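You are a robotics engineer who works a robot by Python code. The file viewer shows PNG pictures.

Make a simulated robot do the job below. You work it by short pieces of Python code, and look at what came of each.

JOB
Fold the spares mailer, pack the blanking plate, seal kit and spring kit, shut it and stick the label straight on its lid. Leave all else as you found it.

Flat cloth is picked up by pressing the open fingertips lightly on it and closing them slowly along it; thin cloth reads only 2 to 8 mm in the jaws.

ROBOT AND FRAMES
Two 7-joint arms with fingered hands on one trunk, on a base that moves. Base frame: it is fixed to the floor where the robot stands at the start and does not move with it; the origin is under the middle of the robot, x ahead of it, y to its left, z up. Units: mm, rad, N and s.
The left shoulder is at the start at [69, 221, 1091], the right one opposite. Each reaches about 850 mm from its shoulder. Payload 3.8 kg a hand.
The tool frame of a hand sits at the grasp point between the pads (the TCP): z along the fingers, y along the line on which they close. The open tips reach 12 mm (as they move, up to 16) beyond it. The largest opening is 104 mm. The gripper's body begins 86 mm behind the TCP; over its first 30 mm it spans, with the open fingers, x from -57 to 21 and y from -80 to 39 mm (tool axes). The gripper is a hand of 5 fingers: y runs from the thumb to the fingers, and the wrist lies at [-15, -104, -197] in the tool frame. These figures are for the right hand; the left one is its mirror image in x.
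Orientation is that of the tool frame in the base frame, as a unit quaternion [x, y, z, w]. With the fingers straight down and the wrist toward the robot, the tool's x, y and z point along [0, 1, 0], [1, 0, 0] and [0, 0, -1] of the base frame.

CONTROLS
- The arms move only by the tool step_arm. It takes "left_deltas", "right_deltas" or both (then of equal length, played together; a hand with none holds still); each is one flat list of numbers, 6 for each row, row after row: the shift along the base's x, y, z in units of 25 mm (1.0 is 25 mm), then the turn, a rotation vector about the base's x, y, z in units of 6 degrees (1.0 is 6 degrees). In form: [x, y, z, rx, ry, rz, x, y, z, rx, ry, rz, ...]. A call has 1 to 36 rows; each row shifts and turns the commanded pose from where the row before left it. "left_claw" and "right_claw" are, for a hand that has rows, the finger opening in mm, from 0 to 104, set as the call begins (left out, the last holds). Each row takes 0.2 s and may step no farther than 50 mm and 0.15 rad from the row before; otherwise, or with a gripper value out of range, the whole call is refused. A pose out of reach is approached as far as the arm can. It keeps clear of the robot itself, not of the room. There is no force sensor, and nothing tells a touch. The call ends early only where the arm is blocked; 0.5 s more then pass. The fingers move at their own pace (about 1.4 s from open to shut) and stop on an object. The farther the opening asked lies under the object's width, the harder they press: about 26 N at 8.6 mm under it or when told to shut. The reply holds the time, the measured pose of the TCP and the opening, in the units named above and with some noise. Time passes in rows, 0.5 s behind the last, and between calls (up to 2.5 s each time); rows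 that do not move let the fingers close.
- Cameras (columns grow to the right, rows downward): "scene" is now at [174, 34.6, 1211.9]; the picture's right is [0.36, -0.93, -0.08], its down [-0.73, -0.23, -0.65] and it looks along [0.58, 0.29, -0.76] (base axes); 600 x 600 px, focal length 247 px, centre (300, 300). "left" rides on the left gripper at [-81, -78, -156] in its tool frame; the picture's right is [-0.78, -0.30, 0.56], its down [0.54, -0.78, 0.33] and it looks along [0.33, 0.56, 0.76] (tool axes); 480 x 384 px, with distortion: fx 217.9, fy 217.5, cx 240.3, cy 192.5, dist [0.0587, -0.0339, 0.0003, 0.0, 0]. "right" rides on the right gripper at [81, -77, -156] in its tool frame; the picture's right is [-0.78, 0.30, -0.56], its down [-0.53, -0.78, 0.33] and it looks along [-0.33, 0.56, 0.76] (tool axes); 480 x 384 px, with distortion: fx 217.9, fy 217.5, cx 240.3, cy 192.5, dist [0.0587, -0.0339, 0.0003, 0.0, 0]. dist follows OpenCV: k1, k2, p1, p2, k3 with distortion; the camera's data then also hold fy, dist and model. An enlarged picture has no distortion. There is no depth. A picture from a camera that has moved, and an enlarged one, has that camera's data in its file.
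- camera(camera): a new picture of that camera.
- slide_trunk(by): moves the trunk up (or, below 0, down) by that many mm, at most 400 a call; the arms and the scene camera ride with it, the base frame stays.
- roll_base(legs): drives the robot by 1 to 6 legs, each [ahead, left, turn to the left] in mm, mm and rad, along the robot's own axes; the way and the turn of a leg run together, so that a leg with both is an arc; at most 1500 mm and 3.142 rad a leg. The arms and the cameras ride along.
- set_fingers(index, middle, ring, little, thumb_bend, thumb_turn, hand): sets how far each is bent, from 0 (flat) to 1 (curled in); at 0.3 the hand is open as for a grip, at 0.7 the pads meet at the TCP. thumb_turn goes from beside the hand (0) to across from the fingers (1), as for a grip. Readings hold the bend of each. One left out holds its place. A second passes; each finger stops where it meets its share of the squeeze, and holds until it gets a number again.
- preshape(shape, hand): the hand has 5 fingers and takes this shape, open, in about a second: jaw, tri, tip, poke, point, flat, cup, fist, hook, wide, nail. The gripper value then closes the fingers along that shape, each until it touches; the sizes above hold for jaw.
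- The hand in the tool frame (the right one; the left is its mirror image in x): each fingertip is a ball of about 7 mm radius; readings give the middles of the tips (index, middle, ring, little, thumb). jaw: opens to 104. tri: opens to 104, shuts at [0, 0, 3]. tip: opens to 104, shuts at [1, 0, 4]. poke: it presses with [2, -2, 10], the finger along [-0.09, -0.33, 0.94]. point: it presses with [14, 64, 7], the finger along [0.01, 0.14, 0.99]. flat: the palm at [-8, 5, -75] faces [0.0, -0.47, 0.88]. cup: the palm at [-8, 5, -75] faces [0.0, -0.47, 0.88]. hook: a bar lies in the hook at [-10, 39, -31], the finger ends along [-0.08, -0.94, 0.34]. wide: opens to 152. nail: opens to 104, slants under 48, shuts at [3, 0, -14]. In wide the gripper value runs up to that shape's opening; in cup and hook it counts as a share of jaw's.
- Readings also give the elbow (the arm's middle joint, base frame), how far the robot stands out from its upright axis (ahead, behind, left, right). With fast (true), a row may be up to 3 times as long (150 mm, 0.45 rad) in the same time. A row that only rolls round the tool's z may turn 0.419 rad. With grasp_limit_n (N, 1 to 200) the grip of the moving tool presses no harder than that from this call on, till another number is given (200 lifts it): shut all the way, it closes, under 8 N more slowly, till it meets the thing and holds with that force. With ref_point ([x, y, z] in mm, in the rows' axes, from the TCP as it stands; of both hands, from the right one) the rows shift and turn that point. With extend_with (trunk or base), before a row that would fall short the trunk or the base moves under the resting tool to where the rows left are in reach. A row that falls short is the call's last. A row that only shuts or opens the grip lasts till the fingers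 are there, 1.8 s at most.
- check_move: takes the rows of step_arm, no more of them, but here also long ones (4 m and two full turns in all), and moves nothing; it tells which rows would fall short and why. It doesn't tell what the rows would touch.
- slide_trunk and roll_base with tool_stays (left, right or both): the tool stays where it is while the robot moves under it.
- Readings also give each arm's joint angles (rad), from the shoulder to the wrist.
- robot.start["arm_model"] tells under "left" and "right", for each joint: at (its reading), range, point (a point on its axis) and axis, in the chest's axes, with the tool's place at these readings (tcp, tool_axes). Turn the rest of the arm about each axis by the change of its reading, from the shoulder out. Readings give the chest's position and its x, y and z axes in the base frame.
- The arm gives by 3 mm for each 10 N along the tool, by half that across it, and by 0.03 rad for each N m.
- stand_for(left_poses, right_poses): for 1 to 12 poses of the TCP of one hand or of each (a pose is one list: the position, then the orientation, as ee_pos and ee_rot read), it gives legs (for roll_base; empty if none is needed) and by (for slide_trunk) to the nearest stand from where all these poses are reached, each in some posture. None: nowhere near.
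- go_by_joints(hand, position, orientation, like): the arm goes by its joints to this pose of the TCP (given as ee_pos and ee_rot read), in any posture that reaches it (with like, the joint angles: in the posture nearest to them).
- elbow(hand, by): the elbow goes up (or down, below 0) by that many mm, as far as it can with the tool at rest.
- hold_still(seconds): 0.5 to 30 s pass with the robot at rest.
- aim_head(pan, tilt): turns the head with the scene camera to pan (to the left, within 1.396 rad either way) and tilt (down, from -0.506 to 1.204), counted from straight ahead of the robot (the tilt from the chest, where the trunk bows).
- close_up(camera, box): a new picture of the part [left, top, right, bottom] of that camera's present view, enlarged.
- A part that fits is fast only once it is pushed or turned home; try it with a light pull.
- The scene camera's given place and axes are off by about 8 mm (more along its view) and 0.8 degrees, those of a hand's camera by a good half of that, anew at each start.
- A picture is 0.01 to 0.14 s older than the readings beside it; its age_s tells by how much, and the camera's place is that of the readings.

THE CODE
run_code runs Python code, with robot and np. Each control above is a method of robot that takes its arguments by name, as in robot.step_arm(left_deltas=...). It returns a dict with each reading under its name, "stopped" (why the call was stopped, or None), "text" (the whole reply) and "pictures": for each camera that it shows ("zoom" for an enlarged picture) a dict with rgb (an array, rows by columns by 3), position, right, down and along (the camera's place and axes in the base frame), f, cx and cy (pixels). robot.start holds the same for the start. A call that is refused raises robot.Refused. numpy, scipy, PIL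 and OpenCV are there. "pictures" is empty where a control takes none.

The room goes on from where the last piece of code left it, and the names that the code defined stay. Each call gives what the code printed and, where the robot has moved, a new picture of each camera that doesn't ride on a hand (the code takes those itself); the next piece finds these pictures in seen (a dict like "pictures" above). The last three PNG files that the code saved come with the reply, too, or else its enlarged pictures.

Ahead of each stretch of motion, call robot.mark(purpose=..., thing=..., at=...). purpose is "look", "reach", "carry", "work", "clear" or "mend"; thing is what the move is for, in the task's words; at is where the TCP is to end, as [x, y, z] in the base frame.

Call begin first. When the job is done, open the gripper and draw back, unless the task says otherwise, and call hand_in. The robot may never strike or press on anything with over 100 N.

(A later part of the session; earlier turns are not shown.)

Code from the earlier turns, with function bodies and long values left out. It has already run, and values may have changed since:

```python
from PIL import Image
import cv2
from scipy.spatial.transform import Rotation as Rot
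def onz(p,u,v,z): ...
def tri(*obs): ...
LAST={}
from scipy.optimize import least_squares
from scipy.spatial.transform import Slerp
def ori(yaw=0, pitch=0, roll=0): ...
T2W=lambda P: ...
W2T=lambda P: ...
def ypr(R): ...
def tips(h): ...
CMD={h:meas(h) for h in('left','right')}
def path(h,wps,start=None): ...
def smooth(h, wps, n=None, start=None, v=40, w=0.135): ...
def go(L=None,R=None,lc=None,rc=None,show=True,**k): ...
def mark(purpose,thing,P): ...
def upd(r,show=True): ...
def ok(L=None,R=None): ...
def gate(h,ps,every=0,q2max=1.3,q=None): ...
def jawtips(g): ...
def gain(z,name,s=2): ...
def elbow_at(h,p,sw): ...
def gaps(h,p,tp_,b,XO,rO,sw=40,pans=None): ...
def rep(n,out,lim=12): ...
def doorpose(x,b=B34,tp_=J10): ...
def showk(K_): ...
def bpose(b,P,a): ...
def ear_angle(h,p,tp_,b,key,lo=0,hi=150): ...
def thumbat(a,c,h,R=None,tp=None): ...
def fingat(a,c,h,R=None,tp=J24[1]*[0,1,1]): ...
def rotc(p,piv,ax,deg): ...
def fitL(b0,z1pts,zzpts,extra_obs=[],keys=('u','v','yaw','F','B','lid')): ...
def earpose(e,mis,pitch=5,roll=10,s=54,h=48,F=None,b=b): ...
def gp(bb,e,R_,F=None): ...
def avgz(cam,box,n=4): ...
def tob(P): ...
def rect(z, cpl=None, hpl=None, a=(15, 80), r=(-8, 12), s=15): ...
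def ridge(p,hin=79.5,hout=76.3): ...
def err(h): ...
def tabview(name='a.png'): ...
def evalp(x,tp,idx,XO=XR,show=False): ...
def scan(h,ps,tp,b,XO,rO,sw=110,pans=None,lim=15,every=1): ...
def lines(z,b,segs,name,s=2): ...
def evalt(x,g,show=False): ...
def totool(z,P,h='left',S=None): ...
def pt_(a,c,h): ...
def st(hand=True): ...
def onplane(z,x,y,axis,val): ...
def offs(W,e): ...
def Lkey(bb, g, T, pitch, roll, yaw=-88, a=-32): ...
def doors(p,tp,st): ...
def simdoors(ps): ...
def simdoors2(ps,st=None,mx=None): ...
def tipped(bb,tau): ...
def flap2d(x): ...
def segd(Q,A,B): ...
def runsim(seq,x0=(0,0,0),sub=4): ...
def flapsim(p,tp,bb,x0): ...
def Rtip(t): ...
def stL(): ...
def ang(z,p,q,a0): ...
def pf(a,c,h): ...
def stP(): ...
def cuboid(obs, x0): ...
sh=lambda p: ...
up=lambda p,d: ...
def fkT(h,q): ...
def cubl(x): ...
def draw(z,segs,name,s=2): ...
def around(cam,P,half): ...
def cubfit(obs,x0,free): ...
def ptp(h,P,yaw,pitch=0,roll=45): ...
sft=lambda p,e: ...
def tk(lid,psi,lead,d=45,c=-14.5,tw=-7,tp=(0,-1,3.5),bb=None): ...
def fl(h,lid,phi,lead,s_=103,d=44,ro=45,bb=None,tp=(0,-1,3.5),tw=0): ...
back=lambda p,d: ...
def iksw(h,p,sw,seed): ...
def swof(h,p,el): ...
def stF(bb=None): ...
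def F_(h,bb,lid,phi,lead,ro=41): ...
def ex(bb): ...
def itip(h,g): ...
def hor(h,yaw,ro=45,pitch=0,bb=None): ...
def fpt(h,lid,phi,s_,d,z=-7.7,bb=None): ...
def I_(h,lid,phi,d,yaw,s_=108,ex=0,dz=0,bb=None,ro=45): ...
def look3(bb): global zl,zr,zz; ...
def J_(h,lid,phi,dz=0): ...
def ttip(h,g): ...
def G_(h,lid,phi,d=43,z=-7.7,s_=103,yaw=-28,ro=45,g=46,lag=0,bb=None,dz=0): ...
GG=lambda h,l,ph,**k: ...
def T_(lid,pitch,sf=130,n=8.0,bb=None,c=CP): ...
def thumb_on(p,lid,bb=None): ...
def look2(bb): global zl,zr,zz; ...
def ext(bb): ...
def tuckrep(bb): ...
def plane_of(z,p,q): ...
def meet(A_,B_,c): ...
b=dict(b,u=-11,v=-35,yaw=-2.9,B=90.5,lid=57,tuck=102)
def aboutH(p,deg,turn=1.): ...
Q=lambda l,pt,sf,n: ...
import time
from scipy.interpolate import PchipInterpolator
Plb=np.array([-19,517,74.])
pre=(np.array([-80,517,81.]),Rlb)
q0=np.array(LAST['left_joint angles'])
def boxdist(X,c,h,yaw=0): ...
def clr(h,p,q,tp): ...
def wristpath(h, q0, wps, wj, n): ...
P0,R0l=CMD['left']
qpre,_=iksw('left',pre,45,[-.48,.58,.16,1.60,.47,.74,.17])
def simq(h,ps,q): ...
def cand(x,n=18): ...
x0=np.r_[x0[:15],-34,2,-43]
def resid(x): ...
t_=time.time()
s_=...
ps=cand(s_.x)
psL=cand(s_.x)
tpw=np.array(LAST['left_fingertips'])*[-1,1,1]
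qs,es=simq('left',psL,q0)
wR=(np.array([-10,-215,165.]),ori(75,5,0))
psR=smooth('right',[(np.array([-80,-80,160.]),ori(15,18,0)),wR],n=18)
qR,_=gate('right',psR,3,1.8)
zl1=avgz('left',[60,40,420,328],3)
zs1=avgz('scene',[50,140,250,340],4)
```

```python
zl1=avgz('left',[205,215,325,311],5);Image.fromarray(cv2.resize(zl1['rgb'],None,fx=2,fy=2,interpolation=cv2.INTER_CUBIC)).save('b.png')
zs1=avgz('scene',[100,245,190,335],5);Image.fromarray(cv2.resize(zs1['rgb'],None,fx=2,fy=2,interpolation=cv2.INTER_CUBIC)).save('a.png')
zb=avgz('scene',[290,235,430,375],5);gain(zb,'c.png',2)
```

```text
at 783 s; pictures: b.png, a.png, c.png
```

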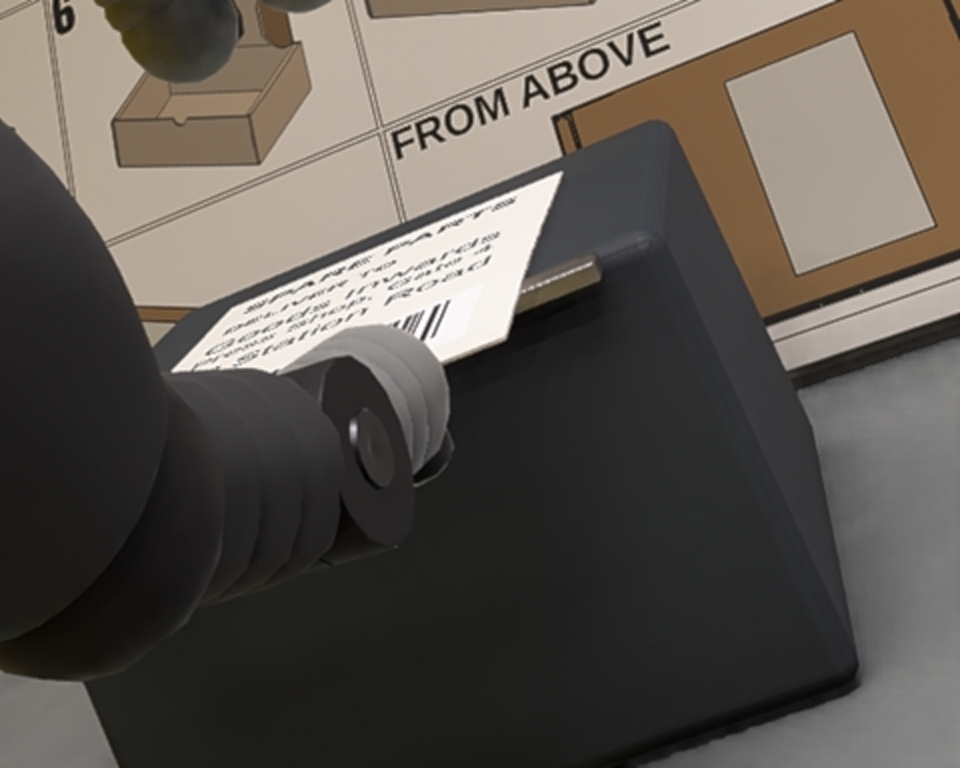

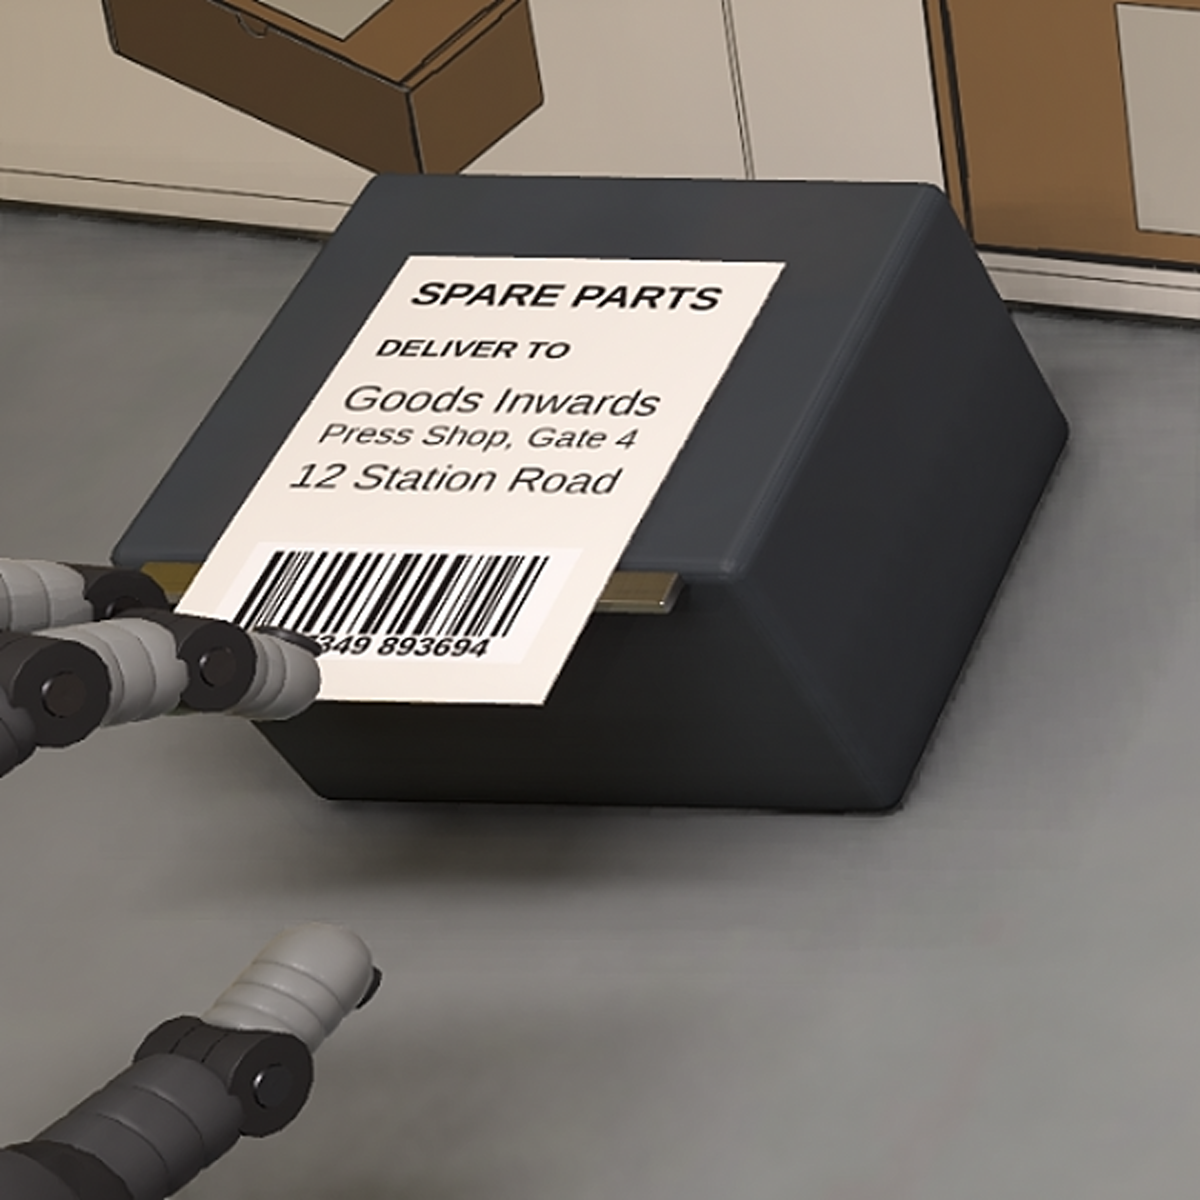

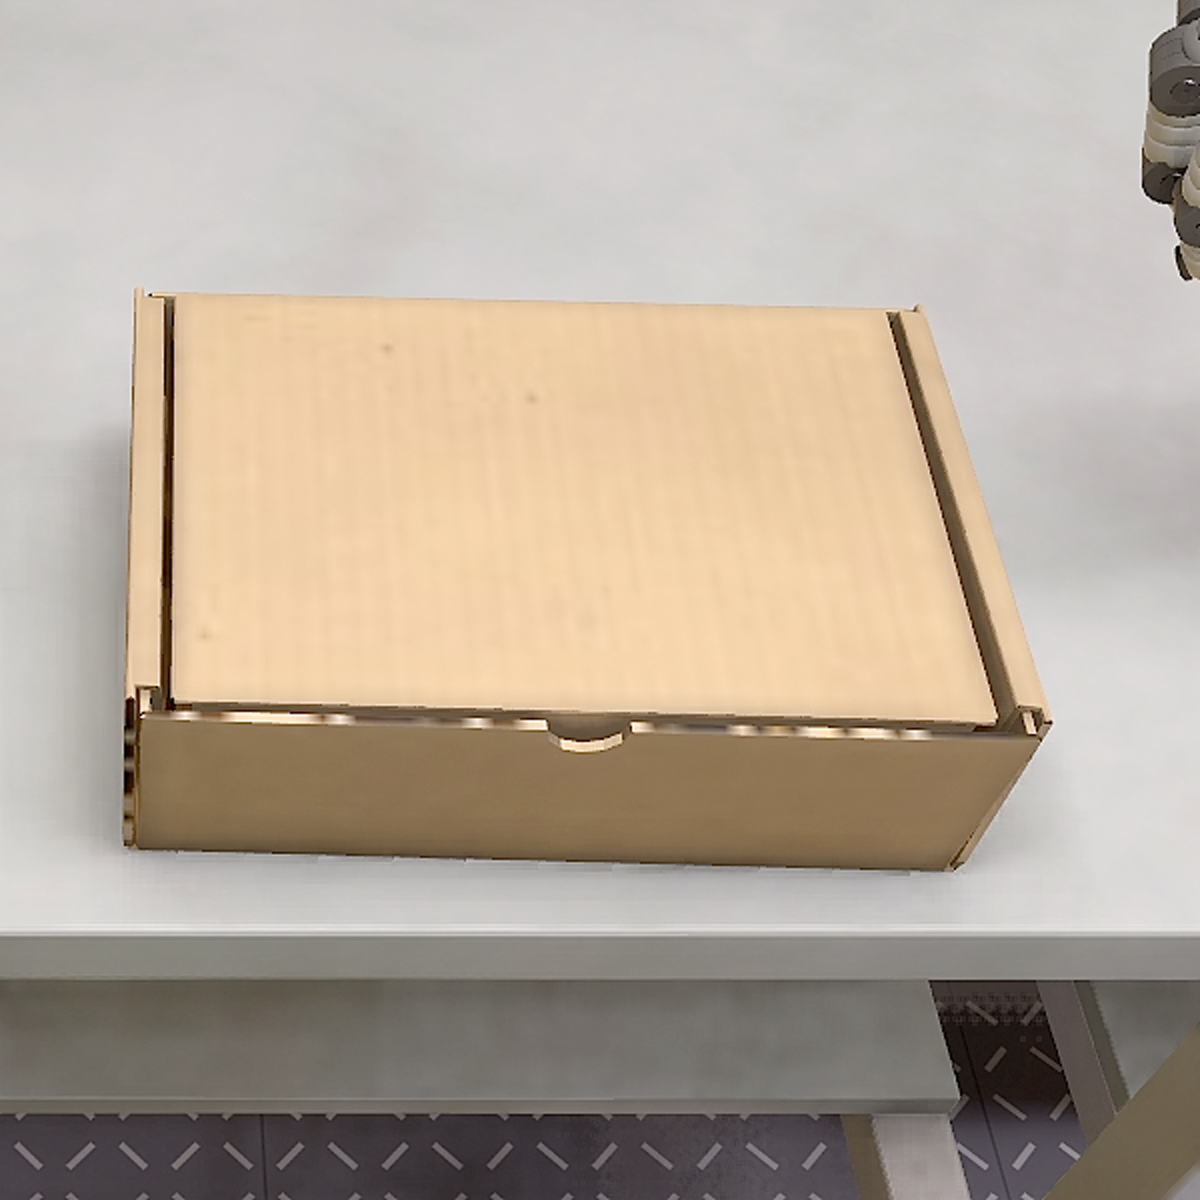

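```python
for n,(l_,s2) in {'near-right':((506,341),(545,704)),'far-right':((562,172),(786,264)),'bar':((600,272),(668,607)),'foot':((857,680),(897,807))}.items():
    X,e=tri((zl1,l_[0]/2,l_[1]/2),(zs1,s2[0]/2,s2[1]/2));print(n,W2T(X).round(1),e)
zt=T2W([0,0,0])[2]
for n,p in {'far-left':(410,256),'far-right':(786,264),'near-right':(545,704),'near-mid':(320,700),'left-mid':(176,608)}.items(): print(n,W2T(onz(zs1,p[0]/2,p[1]/2,zt+74)).round(1))
lidc=np.array([W2T(onz(zb,x/2,y/2,zt+h_)) for x,y,h_ in [(174,294,77),(888,311,77),(997,723,75),(173,703,75)]]);print(lidc.round(1))
e1=lidc[0]-lidc[1];e2=lidc[3]-lidc[2];e3=lidc[0]-lidc[3];e4=lidc[1]-lidc[2]
print('yaw',[round(float(x),2) for x in np.degrees([-np.arctan2(e1[0],e1[1]),-np.arctan2(e2[0],e2[1]),np.arctan2(e3[1],e3[0]),np.arctan2(e4[1],e4[0])])],[np.linalg.norm(e).round(1) for e in(e1,e2,e3,e4)],lidc.mean(0))
za=avgz('left',[260,190,360,270],5);Image.fromarray(cv2.resize(za['rgb'],None,fx=2,fy=2,interpolation=cv2.INTER_CUBIC)).save('a.png')
zr=avgz('right',[60,60,420,348],4);gain(zr,'b.png',2)
```

```text
near-right [-30.8 479.8  73.8] [0.2, 0.2]
far-right [ 82.9 477.   75.3] [0.3, 0.3]
bar [ -7.  466.9  72.9] [0.5, 0.5]
foot [  2.8 458.4   0. ] [0.6, 0.6]
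far-left [ 86.8 555.5  74. ]
far-right [ 84.5 478.4  74. ]
near-right [-30.8 479.9  74. ]
near-mid [-29.9 520.8  74. ]
left-mid [ -8.  557.4  74. ]
[[  64.4   71.9   77. ]
 [  57.2 -144.7   77. ]
 [ -93.1 -138.1   75. ]
 [ -87.1   75.7   75. ]]
yaw [-1.91, -1.61, -1.41, -2.5] [np.float64(216.7), np.float64(213.9), np.float64(151.5), np.float64(150.4)] [-14.68 -33.79  76.  ]
at 783 s; pictures: a.png, b.png
```

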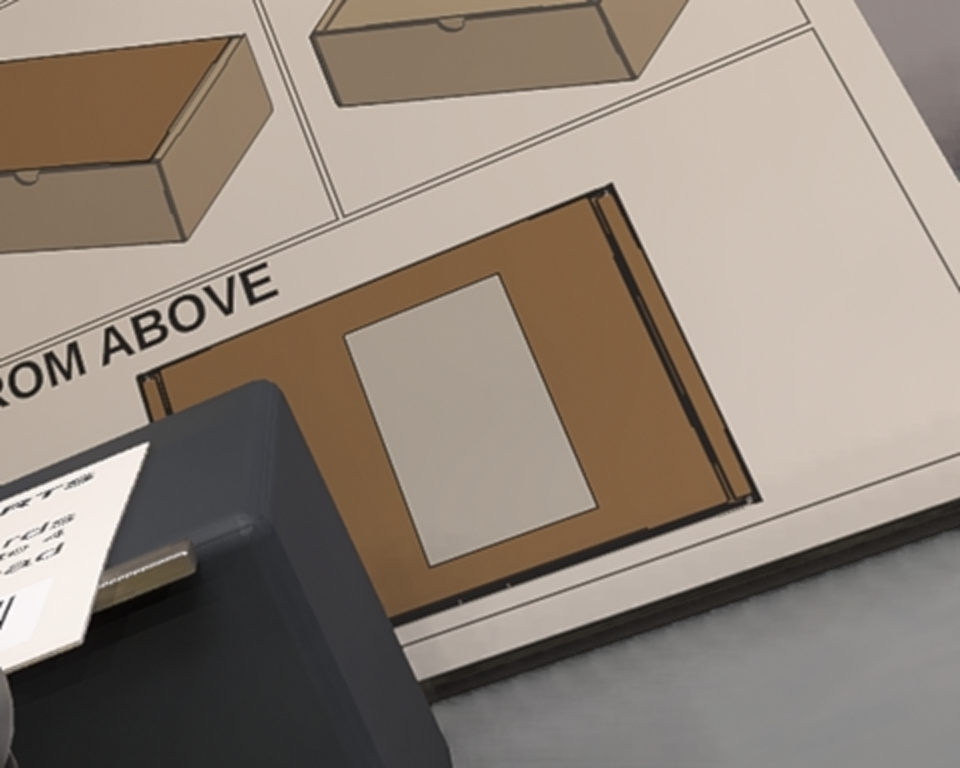

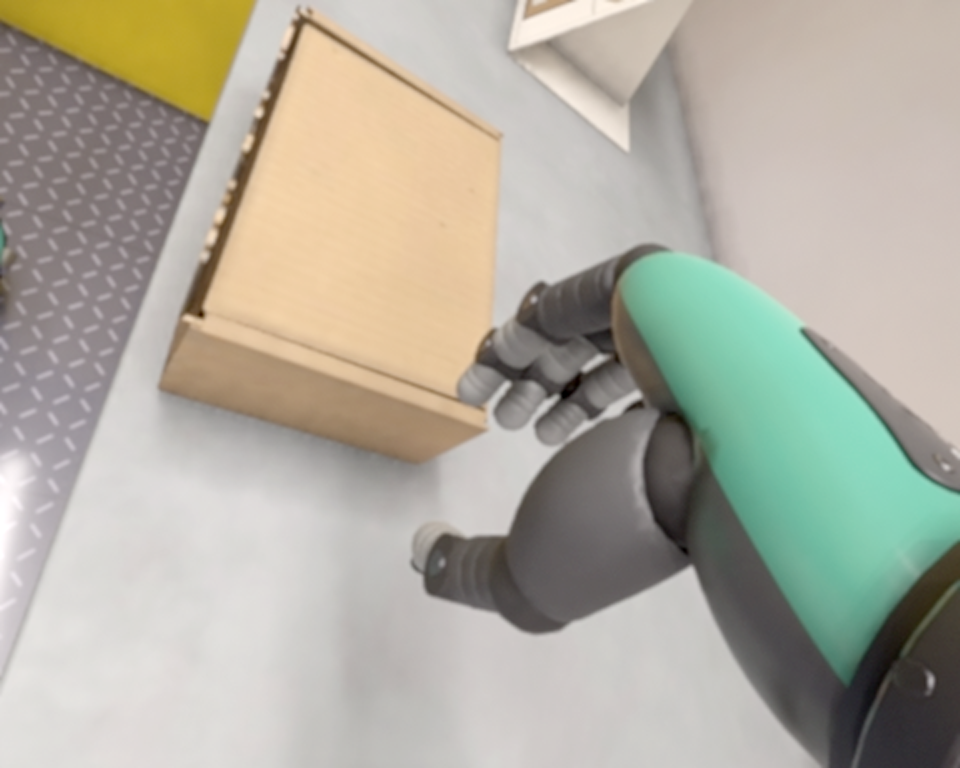

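```python
Hm=cv2.getPerspectiveTransform(np.float32([[345,337],[498,273],[598,506],[431,567]]),np.float32([[57.5,38.5],[57.5,-38.5],[-57.5,-38.5],[-57.5,38.5]]))
print('box corners in label frame',cv2.perspectiveTransform(np.float32([[[139,376],[612,184],[762,501],[485,594]]]),Hm).round(1))
b.update(u=-14.7,v=-33.5,yaw=-1.8)
Rlb=ori(-1,75,0);Plb=np.array([-22.5,519.2,76.])
ps=smooth('left',[(np.array([-72,513,83.]),ori(1,72,-4)),(np.array([-45,519.4,76.5]),Rlb),(Plb,Rlb)],n=7)
q,_=gate('left',ps,2,1.8);ok(ps)
tpt=np.array(LAST['left_fingertips'])*[-1,1,1]
qs,es=simq('left',ps,LAST['left_joint angles'])
for p,q in zip(ps,qs): print(p[0].round(),clr('left',p,q,tpt))
mark('reach','label',Plb)
go(ps)
print(tips('left').round(1))
zl2=avgz('left',[170,140,330,268],4);gain(zl2,'b.png',2)
zs2=avgz('scene',[80,245,190,355],4);gain(zs2,'a.png',2)
```

```text
box corners in label frame [[[  80.5  142.8]
  [  75.8 -100.6]
  [ -78.5 -100. ]
  [ -76.3   20.4]]]
   0 [-67. 132. -19. 181. 135. 103. -12.] elbow [-519.  599.  337.] wd [431.]
   2 [-49. 116. -29. 167. 122. 104. -14.] elbow [-530.  581.  292.] wd [460.]
   4 [-31. 102. -37. 152. 111. 105. -13.] elbow [-521.  561.  254.] wd [490.]
   6 [-14.  94. -42. 140. 105. 101. -10.] elbow [-497.  546.  231.] wd [513.]
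left end q [-14.  94. -42. 140. 105. 101. -10.] bad []
check 7 rows: every row is in reach
left fingertips at the last pose, as now bent (base frame): [[488.0, 443.0, 950.0], [482.0, 459.0, 950.0], [415.0, 453.0, 934.0], [405.0, 463.0, 935.0], [472.0, 446.0, 901.0]]
[-89. 492. 104.] {'table': (70, 'thumb'), 'box': (366, 'cam'), 'disp': (72, 'middletip'), 'label': (55, 'middletip'), 'sheet': (195, 'middletip')}
[-85. 500.  96.] {'table': (62, 'thumb'), 'box': (364, 'cam'), 'disp': (66, 'middletip'), 'label': (48, 'middletip'), 'sheet': (193, 'middletip')}
[-80. 507.  89.] {'table': (54, 'thumb'), 'box': (360, 'cam'), 'disp': (59, 'middletip'), 'label': (41, 'middletip'), 'sheet': (189, 'middletip')}
[-73. 512.  84.] {'table': (48, 'thumb'), 'box': (356, 'cam'), 'disp': (52, 'middletip'), 'label': (34, 'middletip'), 'sheet': (183, 'middletip')}
[-59. 518.  78.] {'table': (42, 'thumb'), 'box': (350, 'cam'), 'disp': (38, 'middletip'), 'label': (22, 'indextip'), 'sheet': (170, 'middletip')}
[-40. 519.  76.] {'table': (39, 'thumb'), 'box': (342, 'cam'), 'disp': (24, 'indextip'), 'label': (16, 'indextip'), 'sheet': (152, 'middletip')}
[-22. 519.  76.] {'table': (39, 'thumb'), 'box': (335, 'cam'), 'disp': (8, 'thumbtip'), 'label': (15, 'thumbtip'), 'sheet': (134, 'middletip')}
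t 785.9 stopped None
  left [-23.91 518.28  77.8 ] [-0.09 74.71 -1.08] err [-1.41 -0.92  1.8 ] grip 35.5 elbow [-497.  545.  236.] q [-14  95 -43 141 106 101 -10]
  right [ -11.09 -215.34  163.3 ] [74.87  4.92 -0.28] err [-1.09 -0.34 -1.7 ] grip 41.4 elbow [-356. -373.  340.] q [ 100  109  -91  140  195 -130 -117]
[[-13.5 509.9 100.5]
 [-13.  527.9 101. ]
 [-79.6 545.1  86.5]
 [-85.2 556.3  86.3]
 [-27.5 518.1  51.3]]
at 786 s; pictures: scene, b.png, a.png
```

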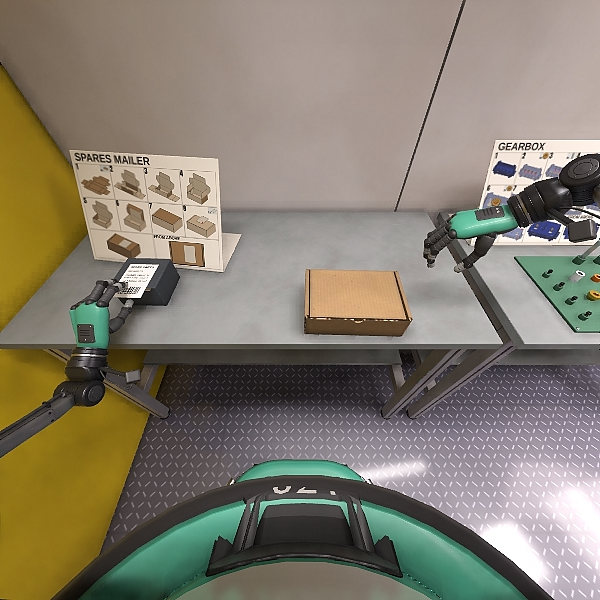

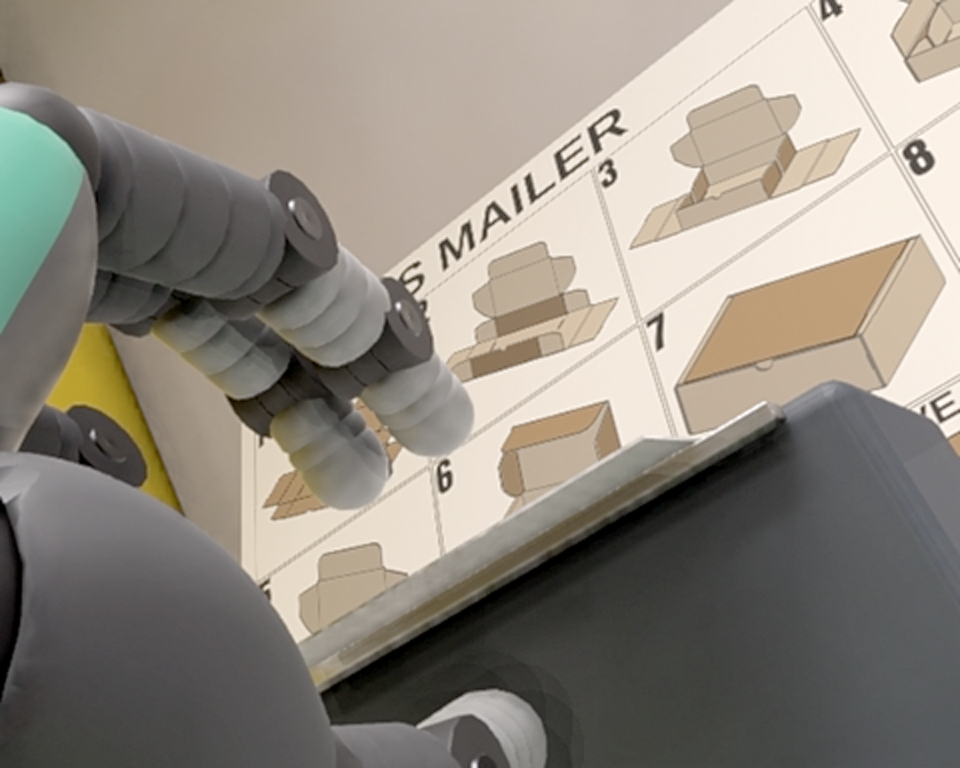

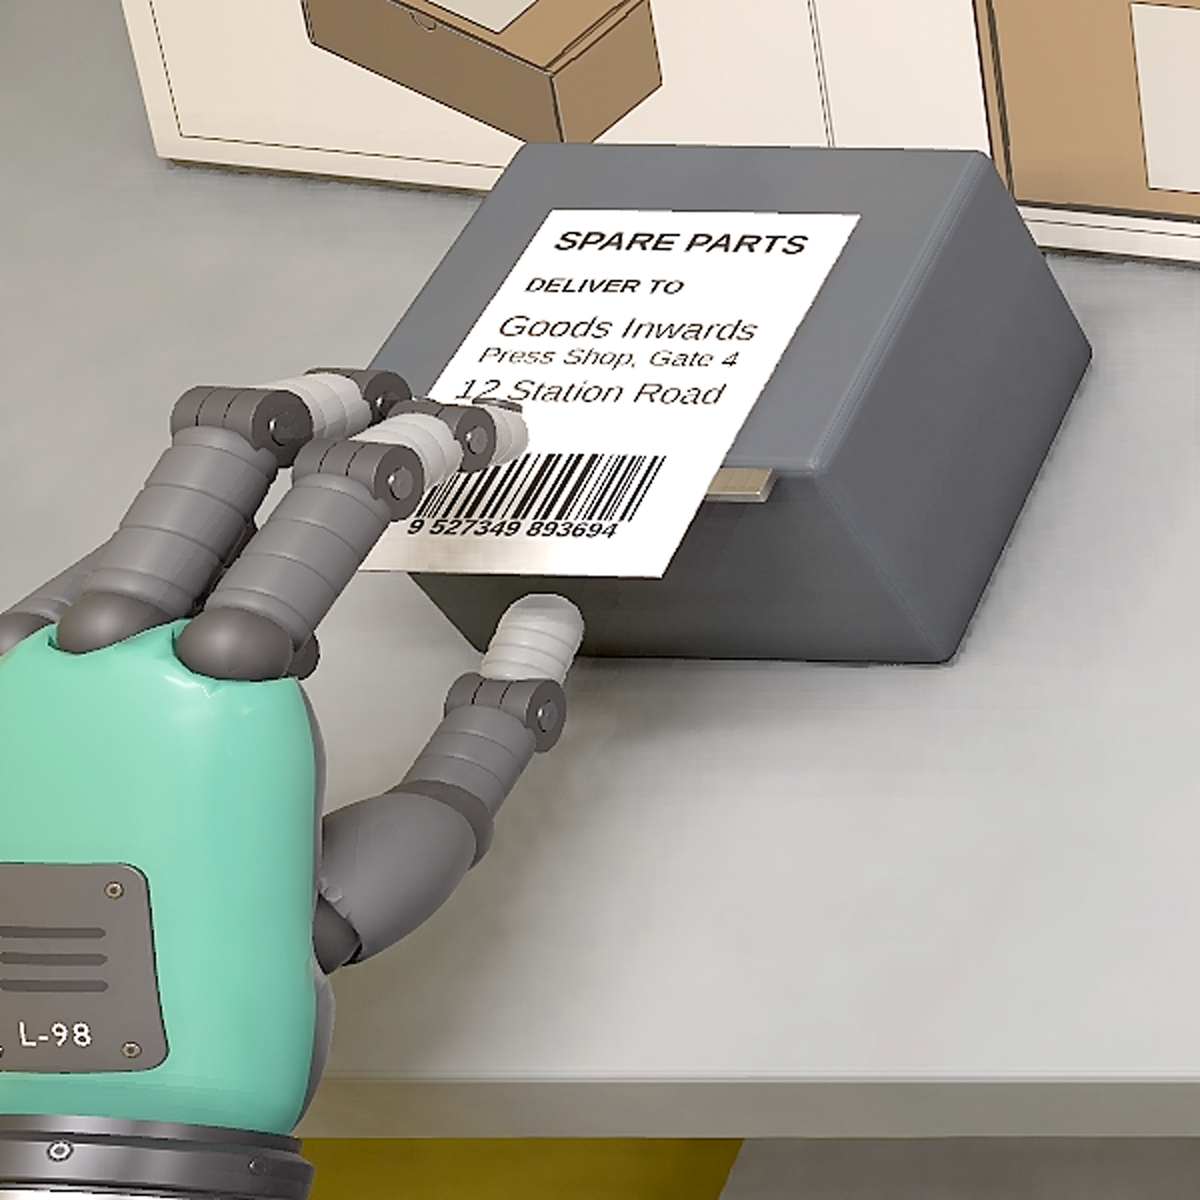

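```python
X,e=tri((zl2,645/2,437/2),(zs2,663/2,577/2));print(W2T(X).round(1),e)
Plb=np.array([-20.3,519.2,75.]);Rlb=ori(-1.5,75,1)
mark('reach','label',Plb)
go(path('left',[(Plb,Rlb,1)])*5,lc=0,grasp_limit_n=15)
print(np.round(LAST['left_fingertips'],1),tips('left').round(1))
zl2=avgz('left',[170,140,330,268],4);gain(zl2,'b.png',2)
zs2=avgz('scene',[80,245,190,355],4);gain(zs2,'a.png',2)
```

```text
[-31.3 479.5  74.2] [0.2, 0.2]
t 787.4 stopped None
  left [-20.3  519.27  78.  ] [-1.16 74.95  0.64] err [0.   0.07 3.  ] grip 0.5 elbow [-499.  548.  233.] q [-14  95 -42 140 106 100 -12]
  right [ -11.57 -215.5   163.5 ] [74.76  4.91 -0.5 ] err [-1.57 -0.5  -1.5 ] grip 41.4 elbow [-356. -373.  340.] q [ 100  109  -91  140  195 -130 -117]
[[ -9.2   7.    4.5]
 [  8.8   6.9   5.3]
 [ 25.7  -6.3 -56.5]
 [ 36.8  -8.  -62.1]
 [  0.1  -9.6   3.1]] [[-14.2 510.   83.6]
 [-13.3 528.   83.3]
 [-76.2 545.5  86.7]
 [-82.  556.6  86.5]
 [-19.8 519.4  67.9]]
at 787 s; pictures: scene, b.png, a.png
```

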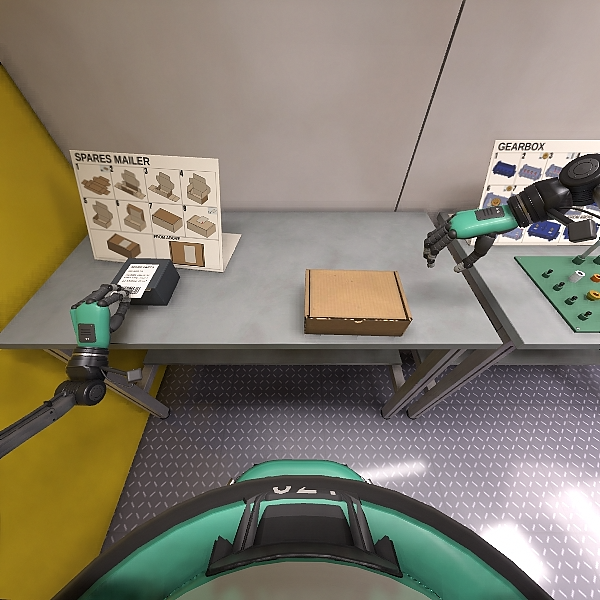

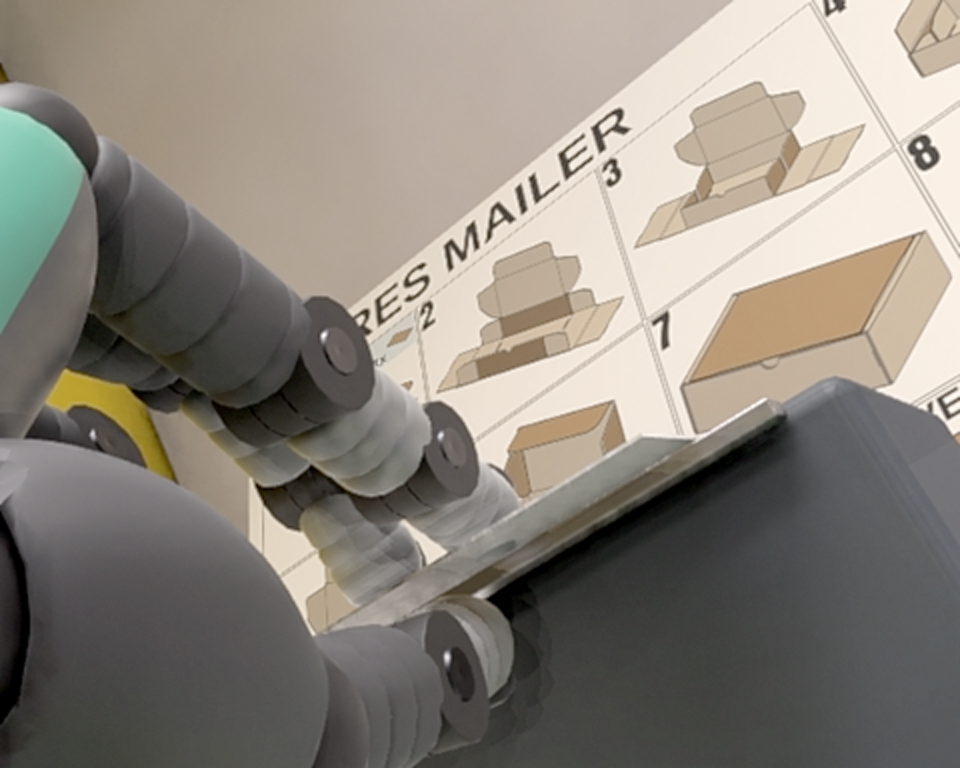

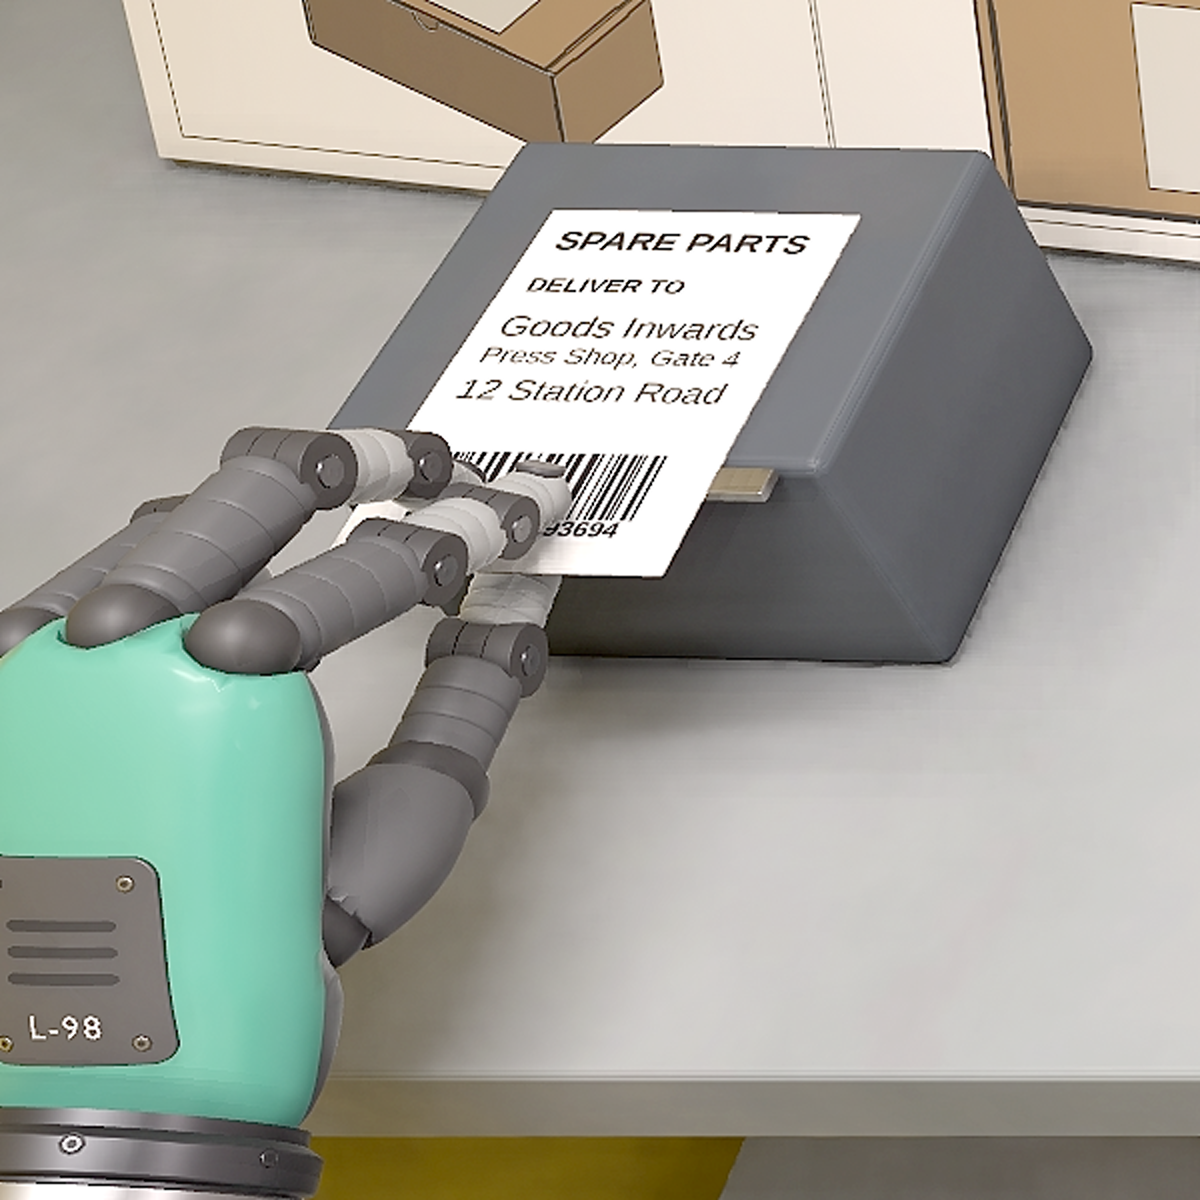

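```python
P1=Plb+[-26,.6,14]
mark('work','label',P1)
go(path('left',[(P1,Rlb,4)]))
print(np.round(LAST['left_fingertips'],1)[[0,1,4]])
zl2=avgz('left',[150,120,390,312],3);gain(zl2,'b.png',2)
zs2=avgz('scene',[80,245,190,355],3);gain(zs2,'a.png',2)
```

```text
t 788.7 stopped None
  left [-46.09 520.18  88.5 ] [-1.38 74.89  0.92] err [ 0.21  0.38 -0.5 ] grip 0.5 elbow [-514.  562.  251.] q [-27 102 -38 152 114 104 -17]
  right [ -10.9  -215.41  163.5 ] [74.75  4.92 -0.27] err [-0.9  -0.41 -1.5 ] grip 41.4 elbow [-353. -377.  345.] q [ 100  109  -91  140  195 -130 -118]
[[-9.3  0.7  3. ]
 [ 7.9  3.2  3.7]
 [-0.4 -7.8  3.6]]
at 789 s; pictures: scene, b.png, a.png
```

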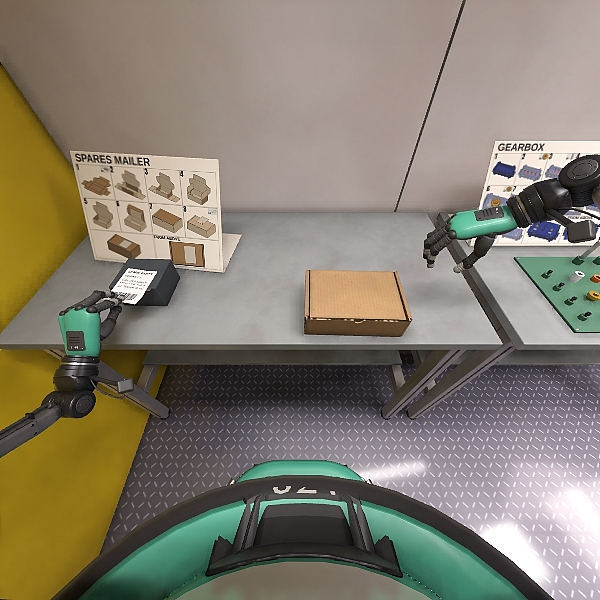

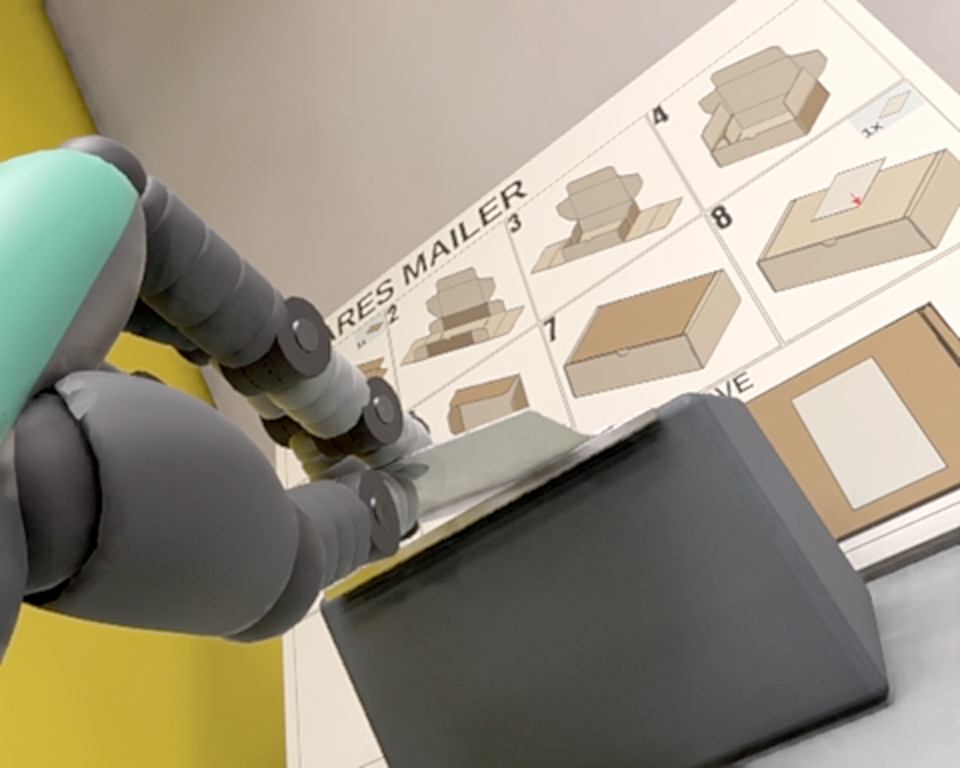

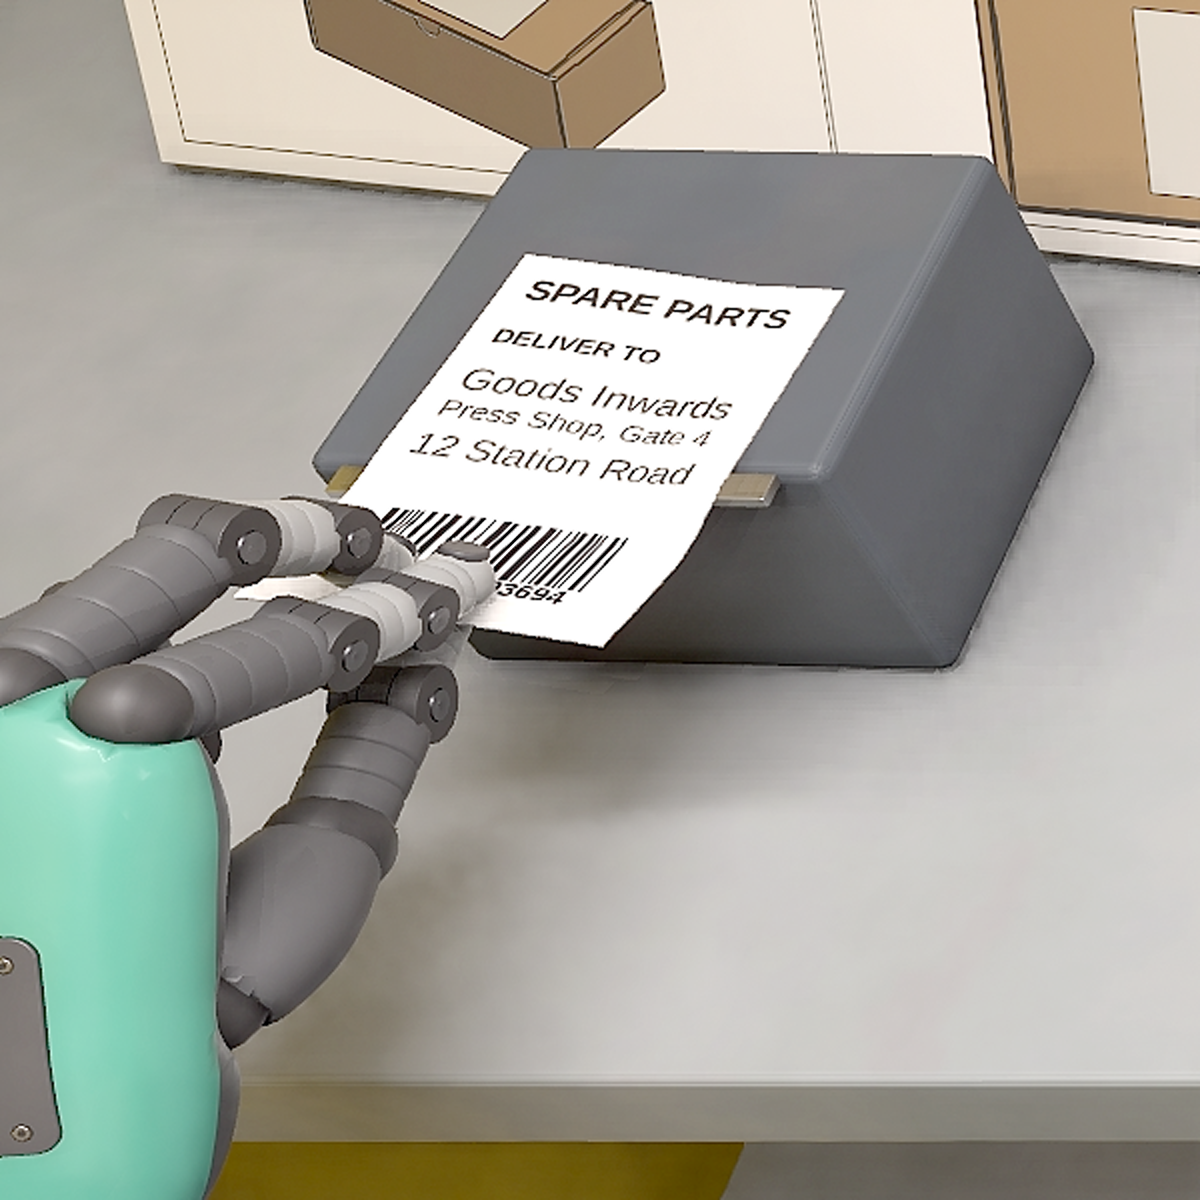

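```python
zl2=avgz('left',[215,200,305,272],5);gain(zl2,'b.png',2)
zs2=avgz('scene',[95,275,150,330],5);Image.fromarray(cv2.resize(zs2['rgb'],None,fx=2,fy=2,interpolation=cv2.INTER_CUBIC)).save('a.png')
zr2=around('right',[-20,518,80],30);gain(zr2,'c.png',2)
print(tips('left').round(1))
```

```text
[[ -43.1  510.9   88.4]
 [ -41.6  528.    90.7]
 [-108.7  545.9   98.8]
 [-113.2  556.9  100. ]
 [ -44.7  519.8   80. ]]
at 789 s; pictures: b.png, a.png, c.png
```

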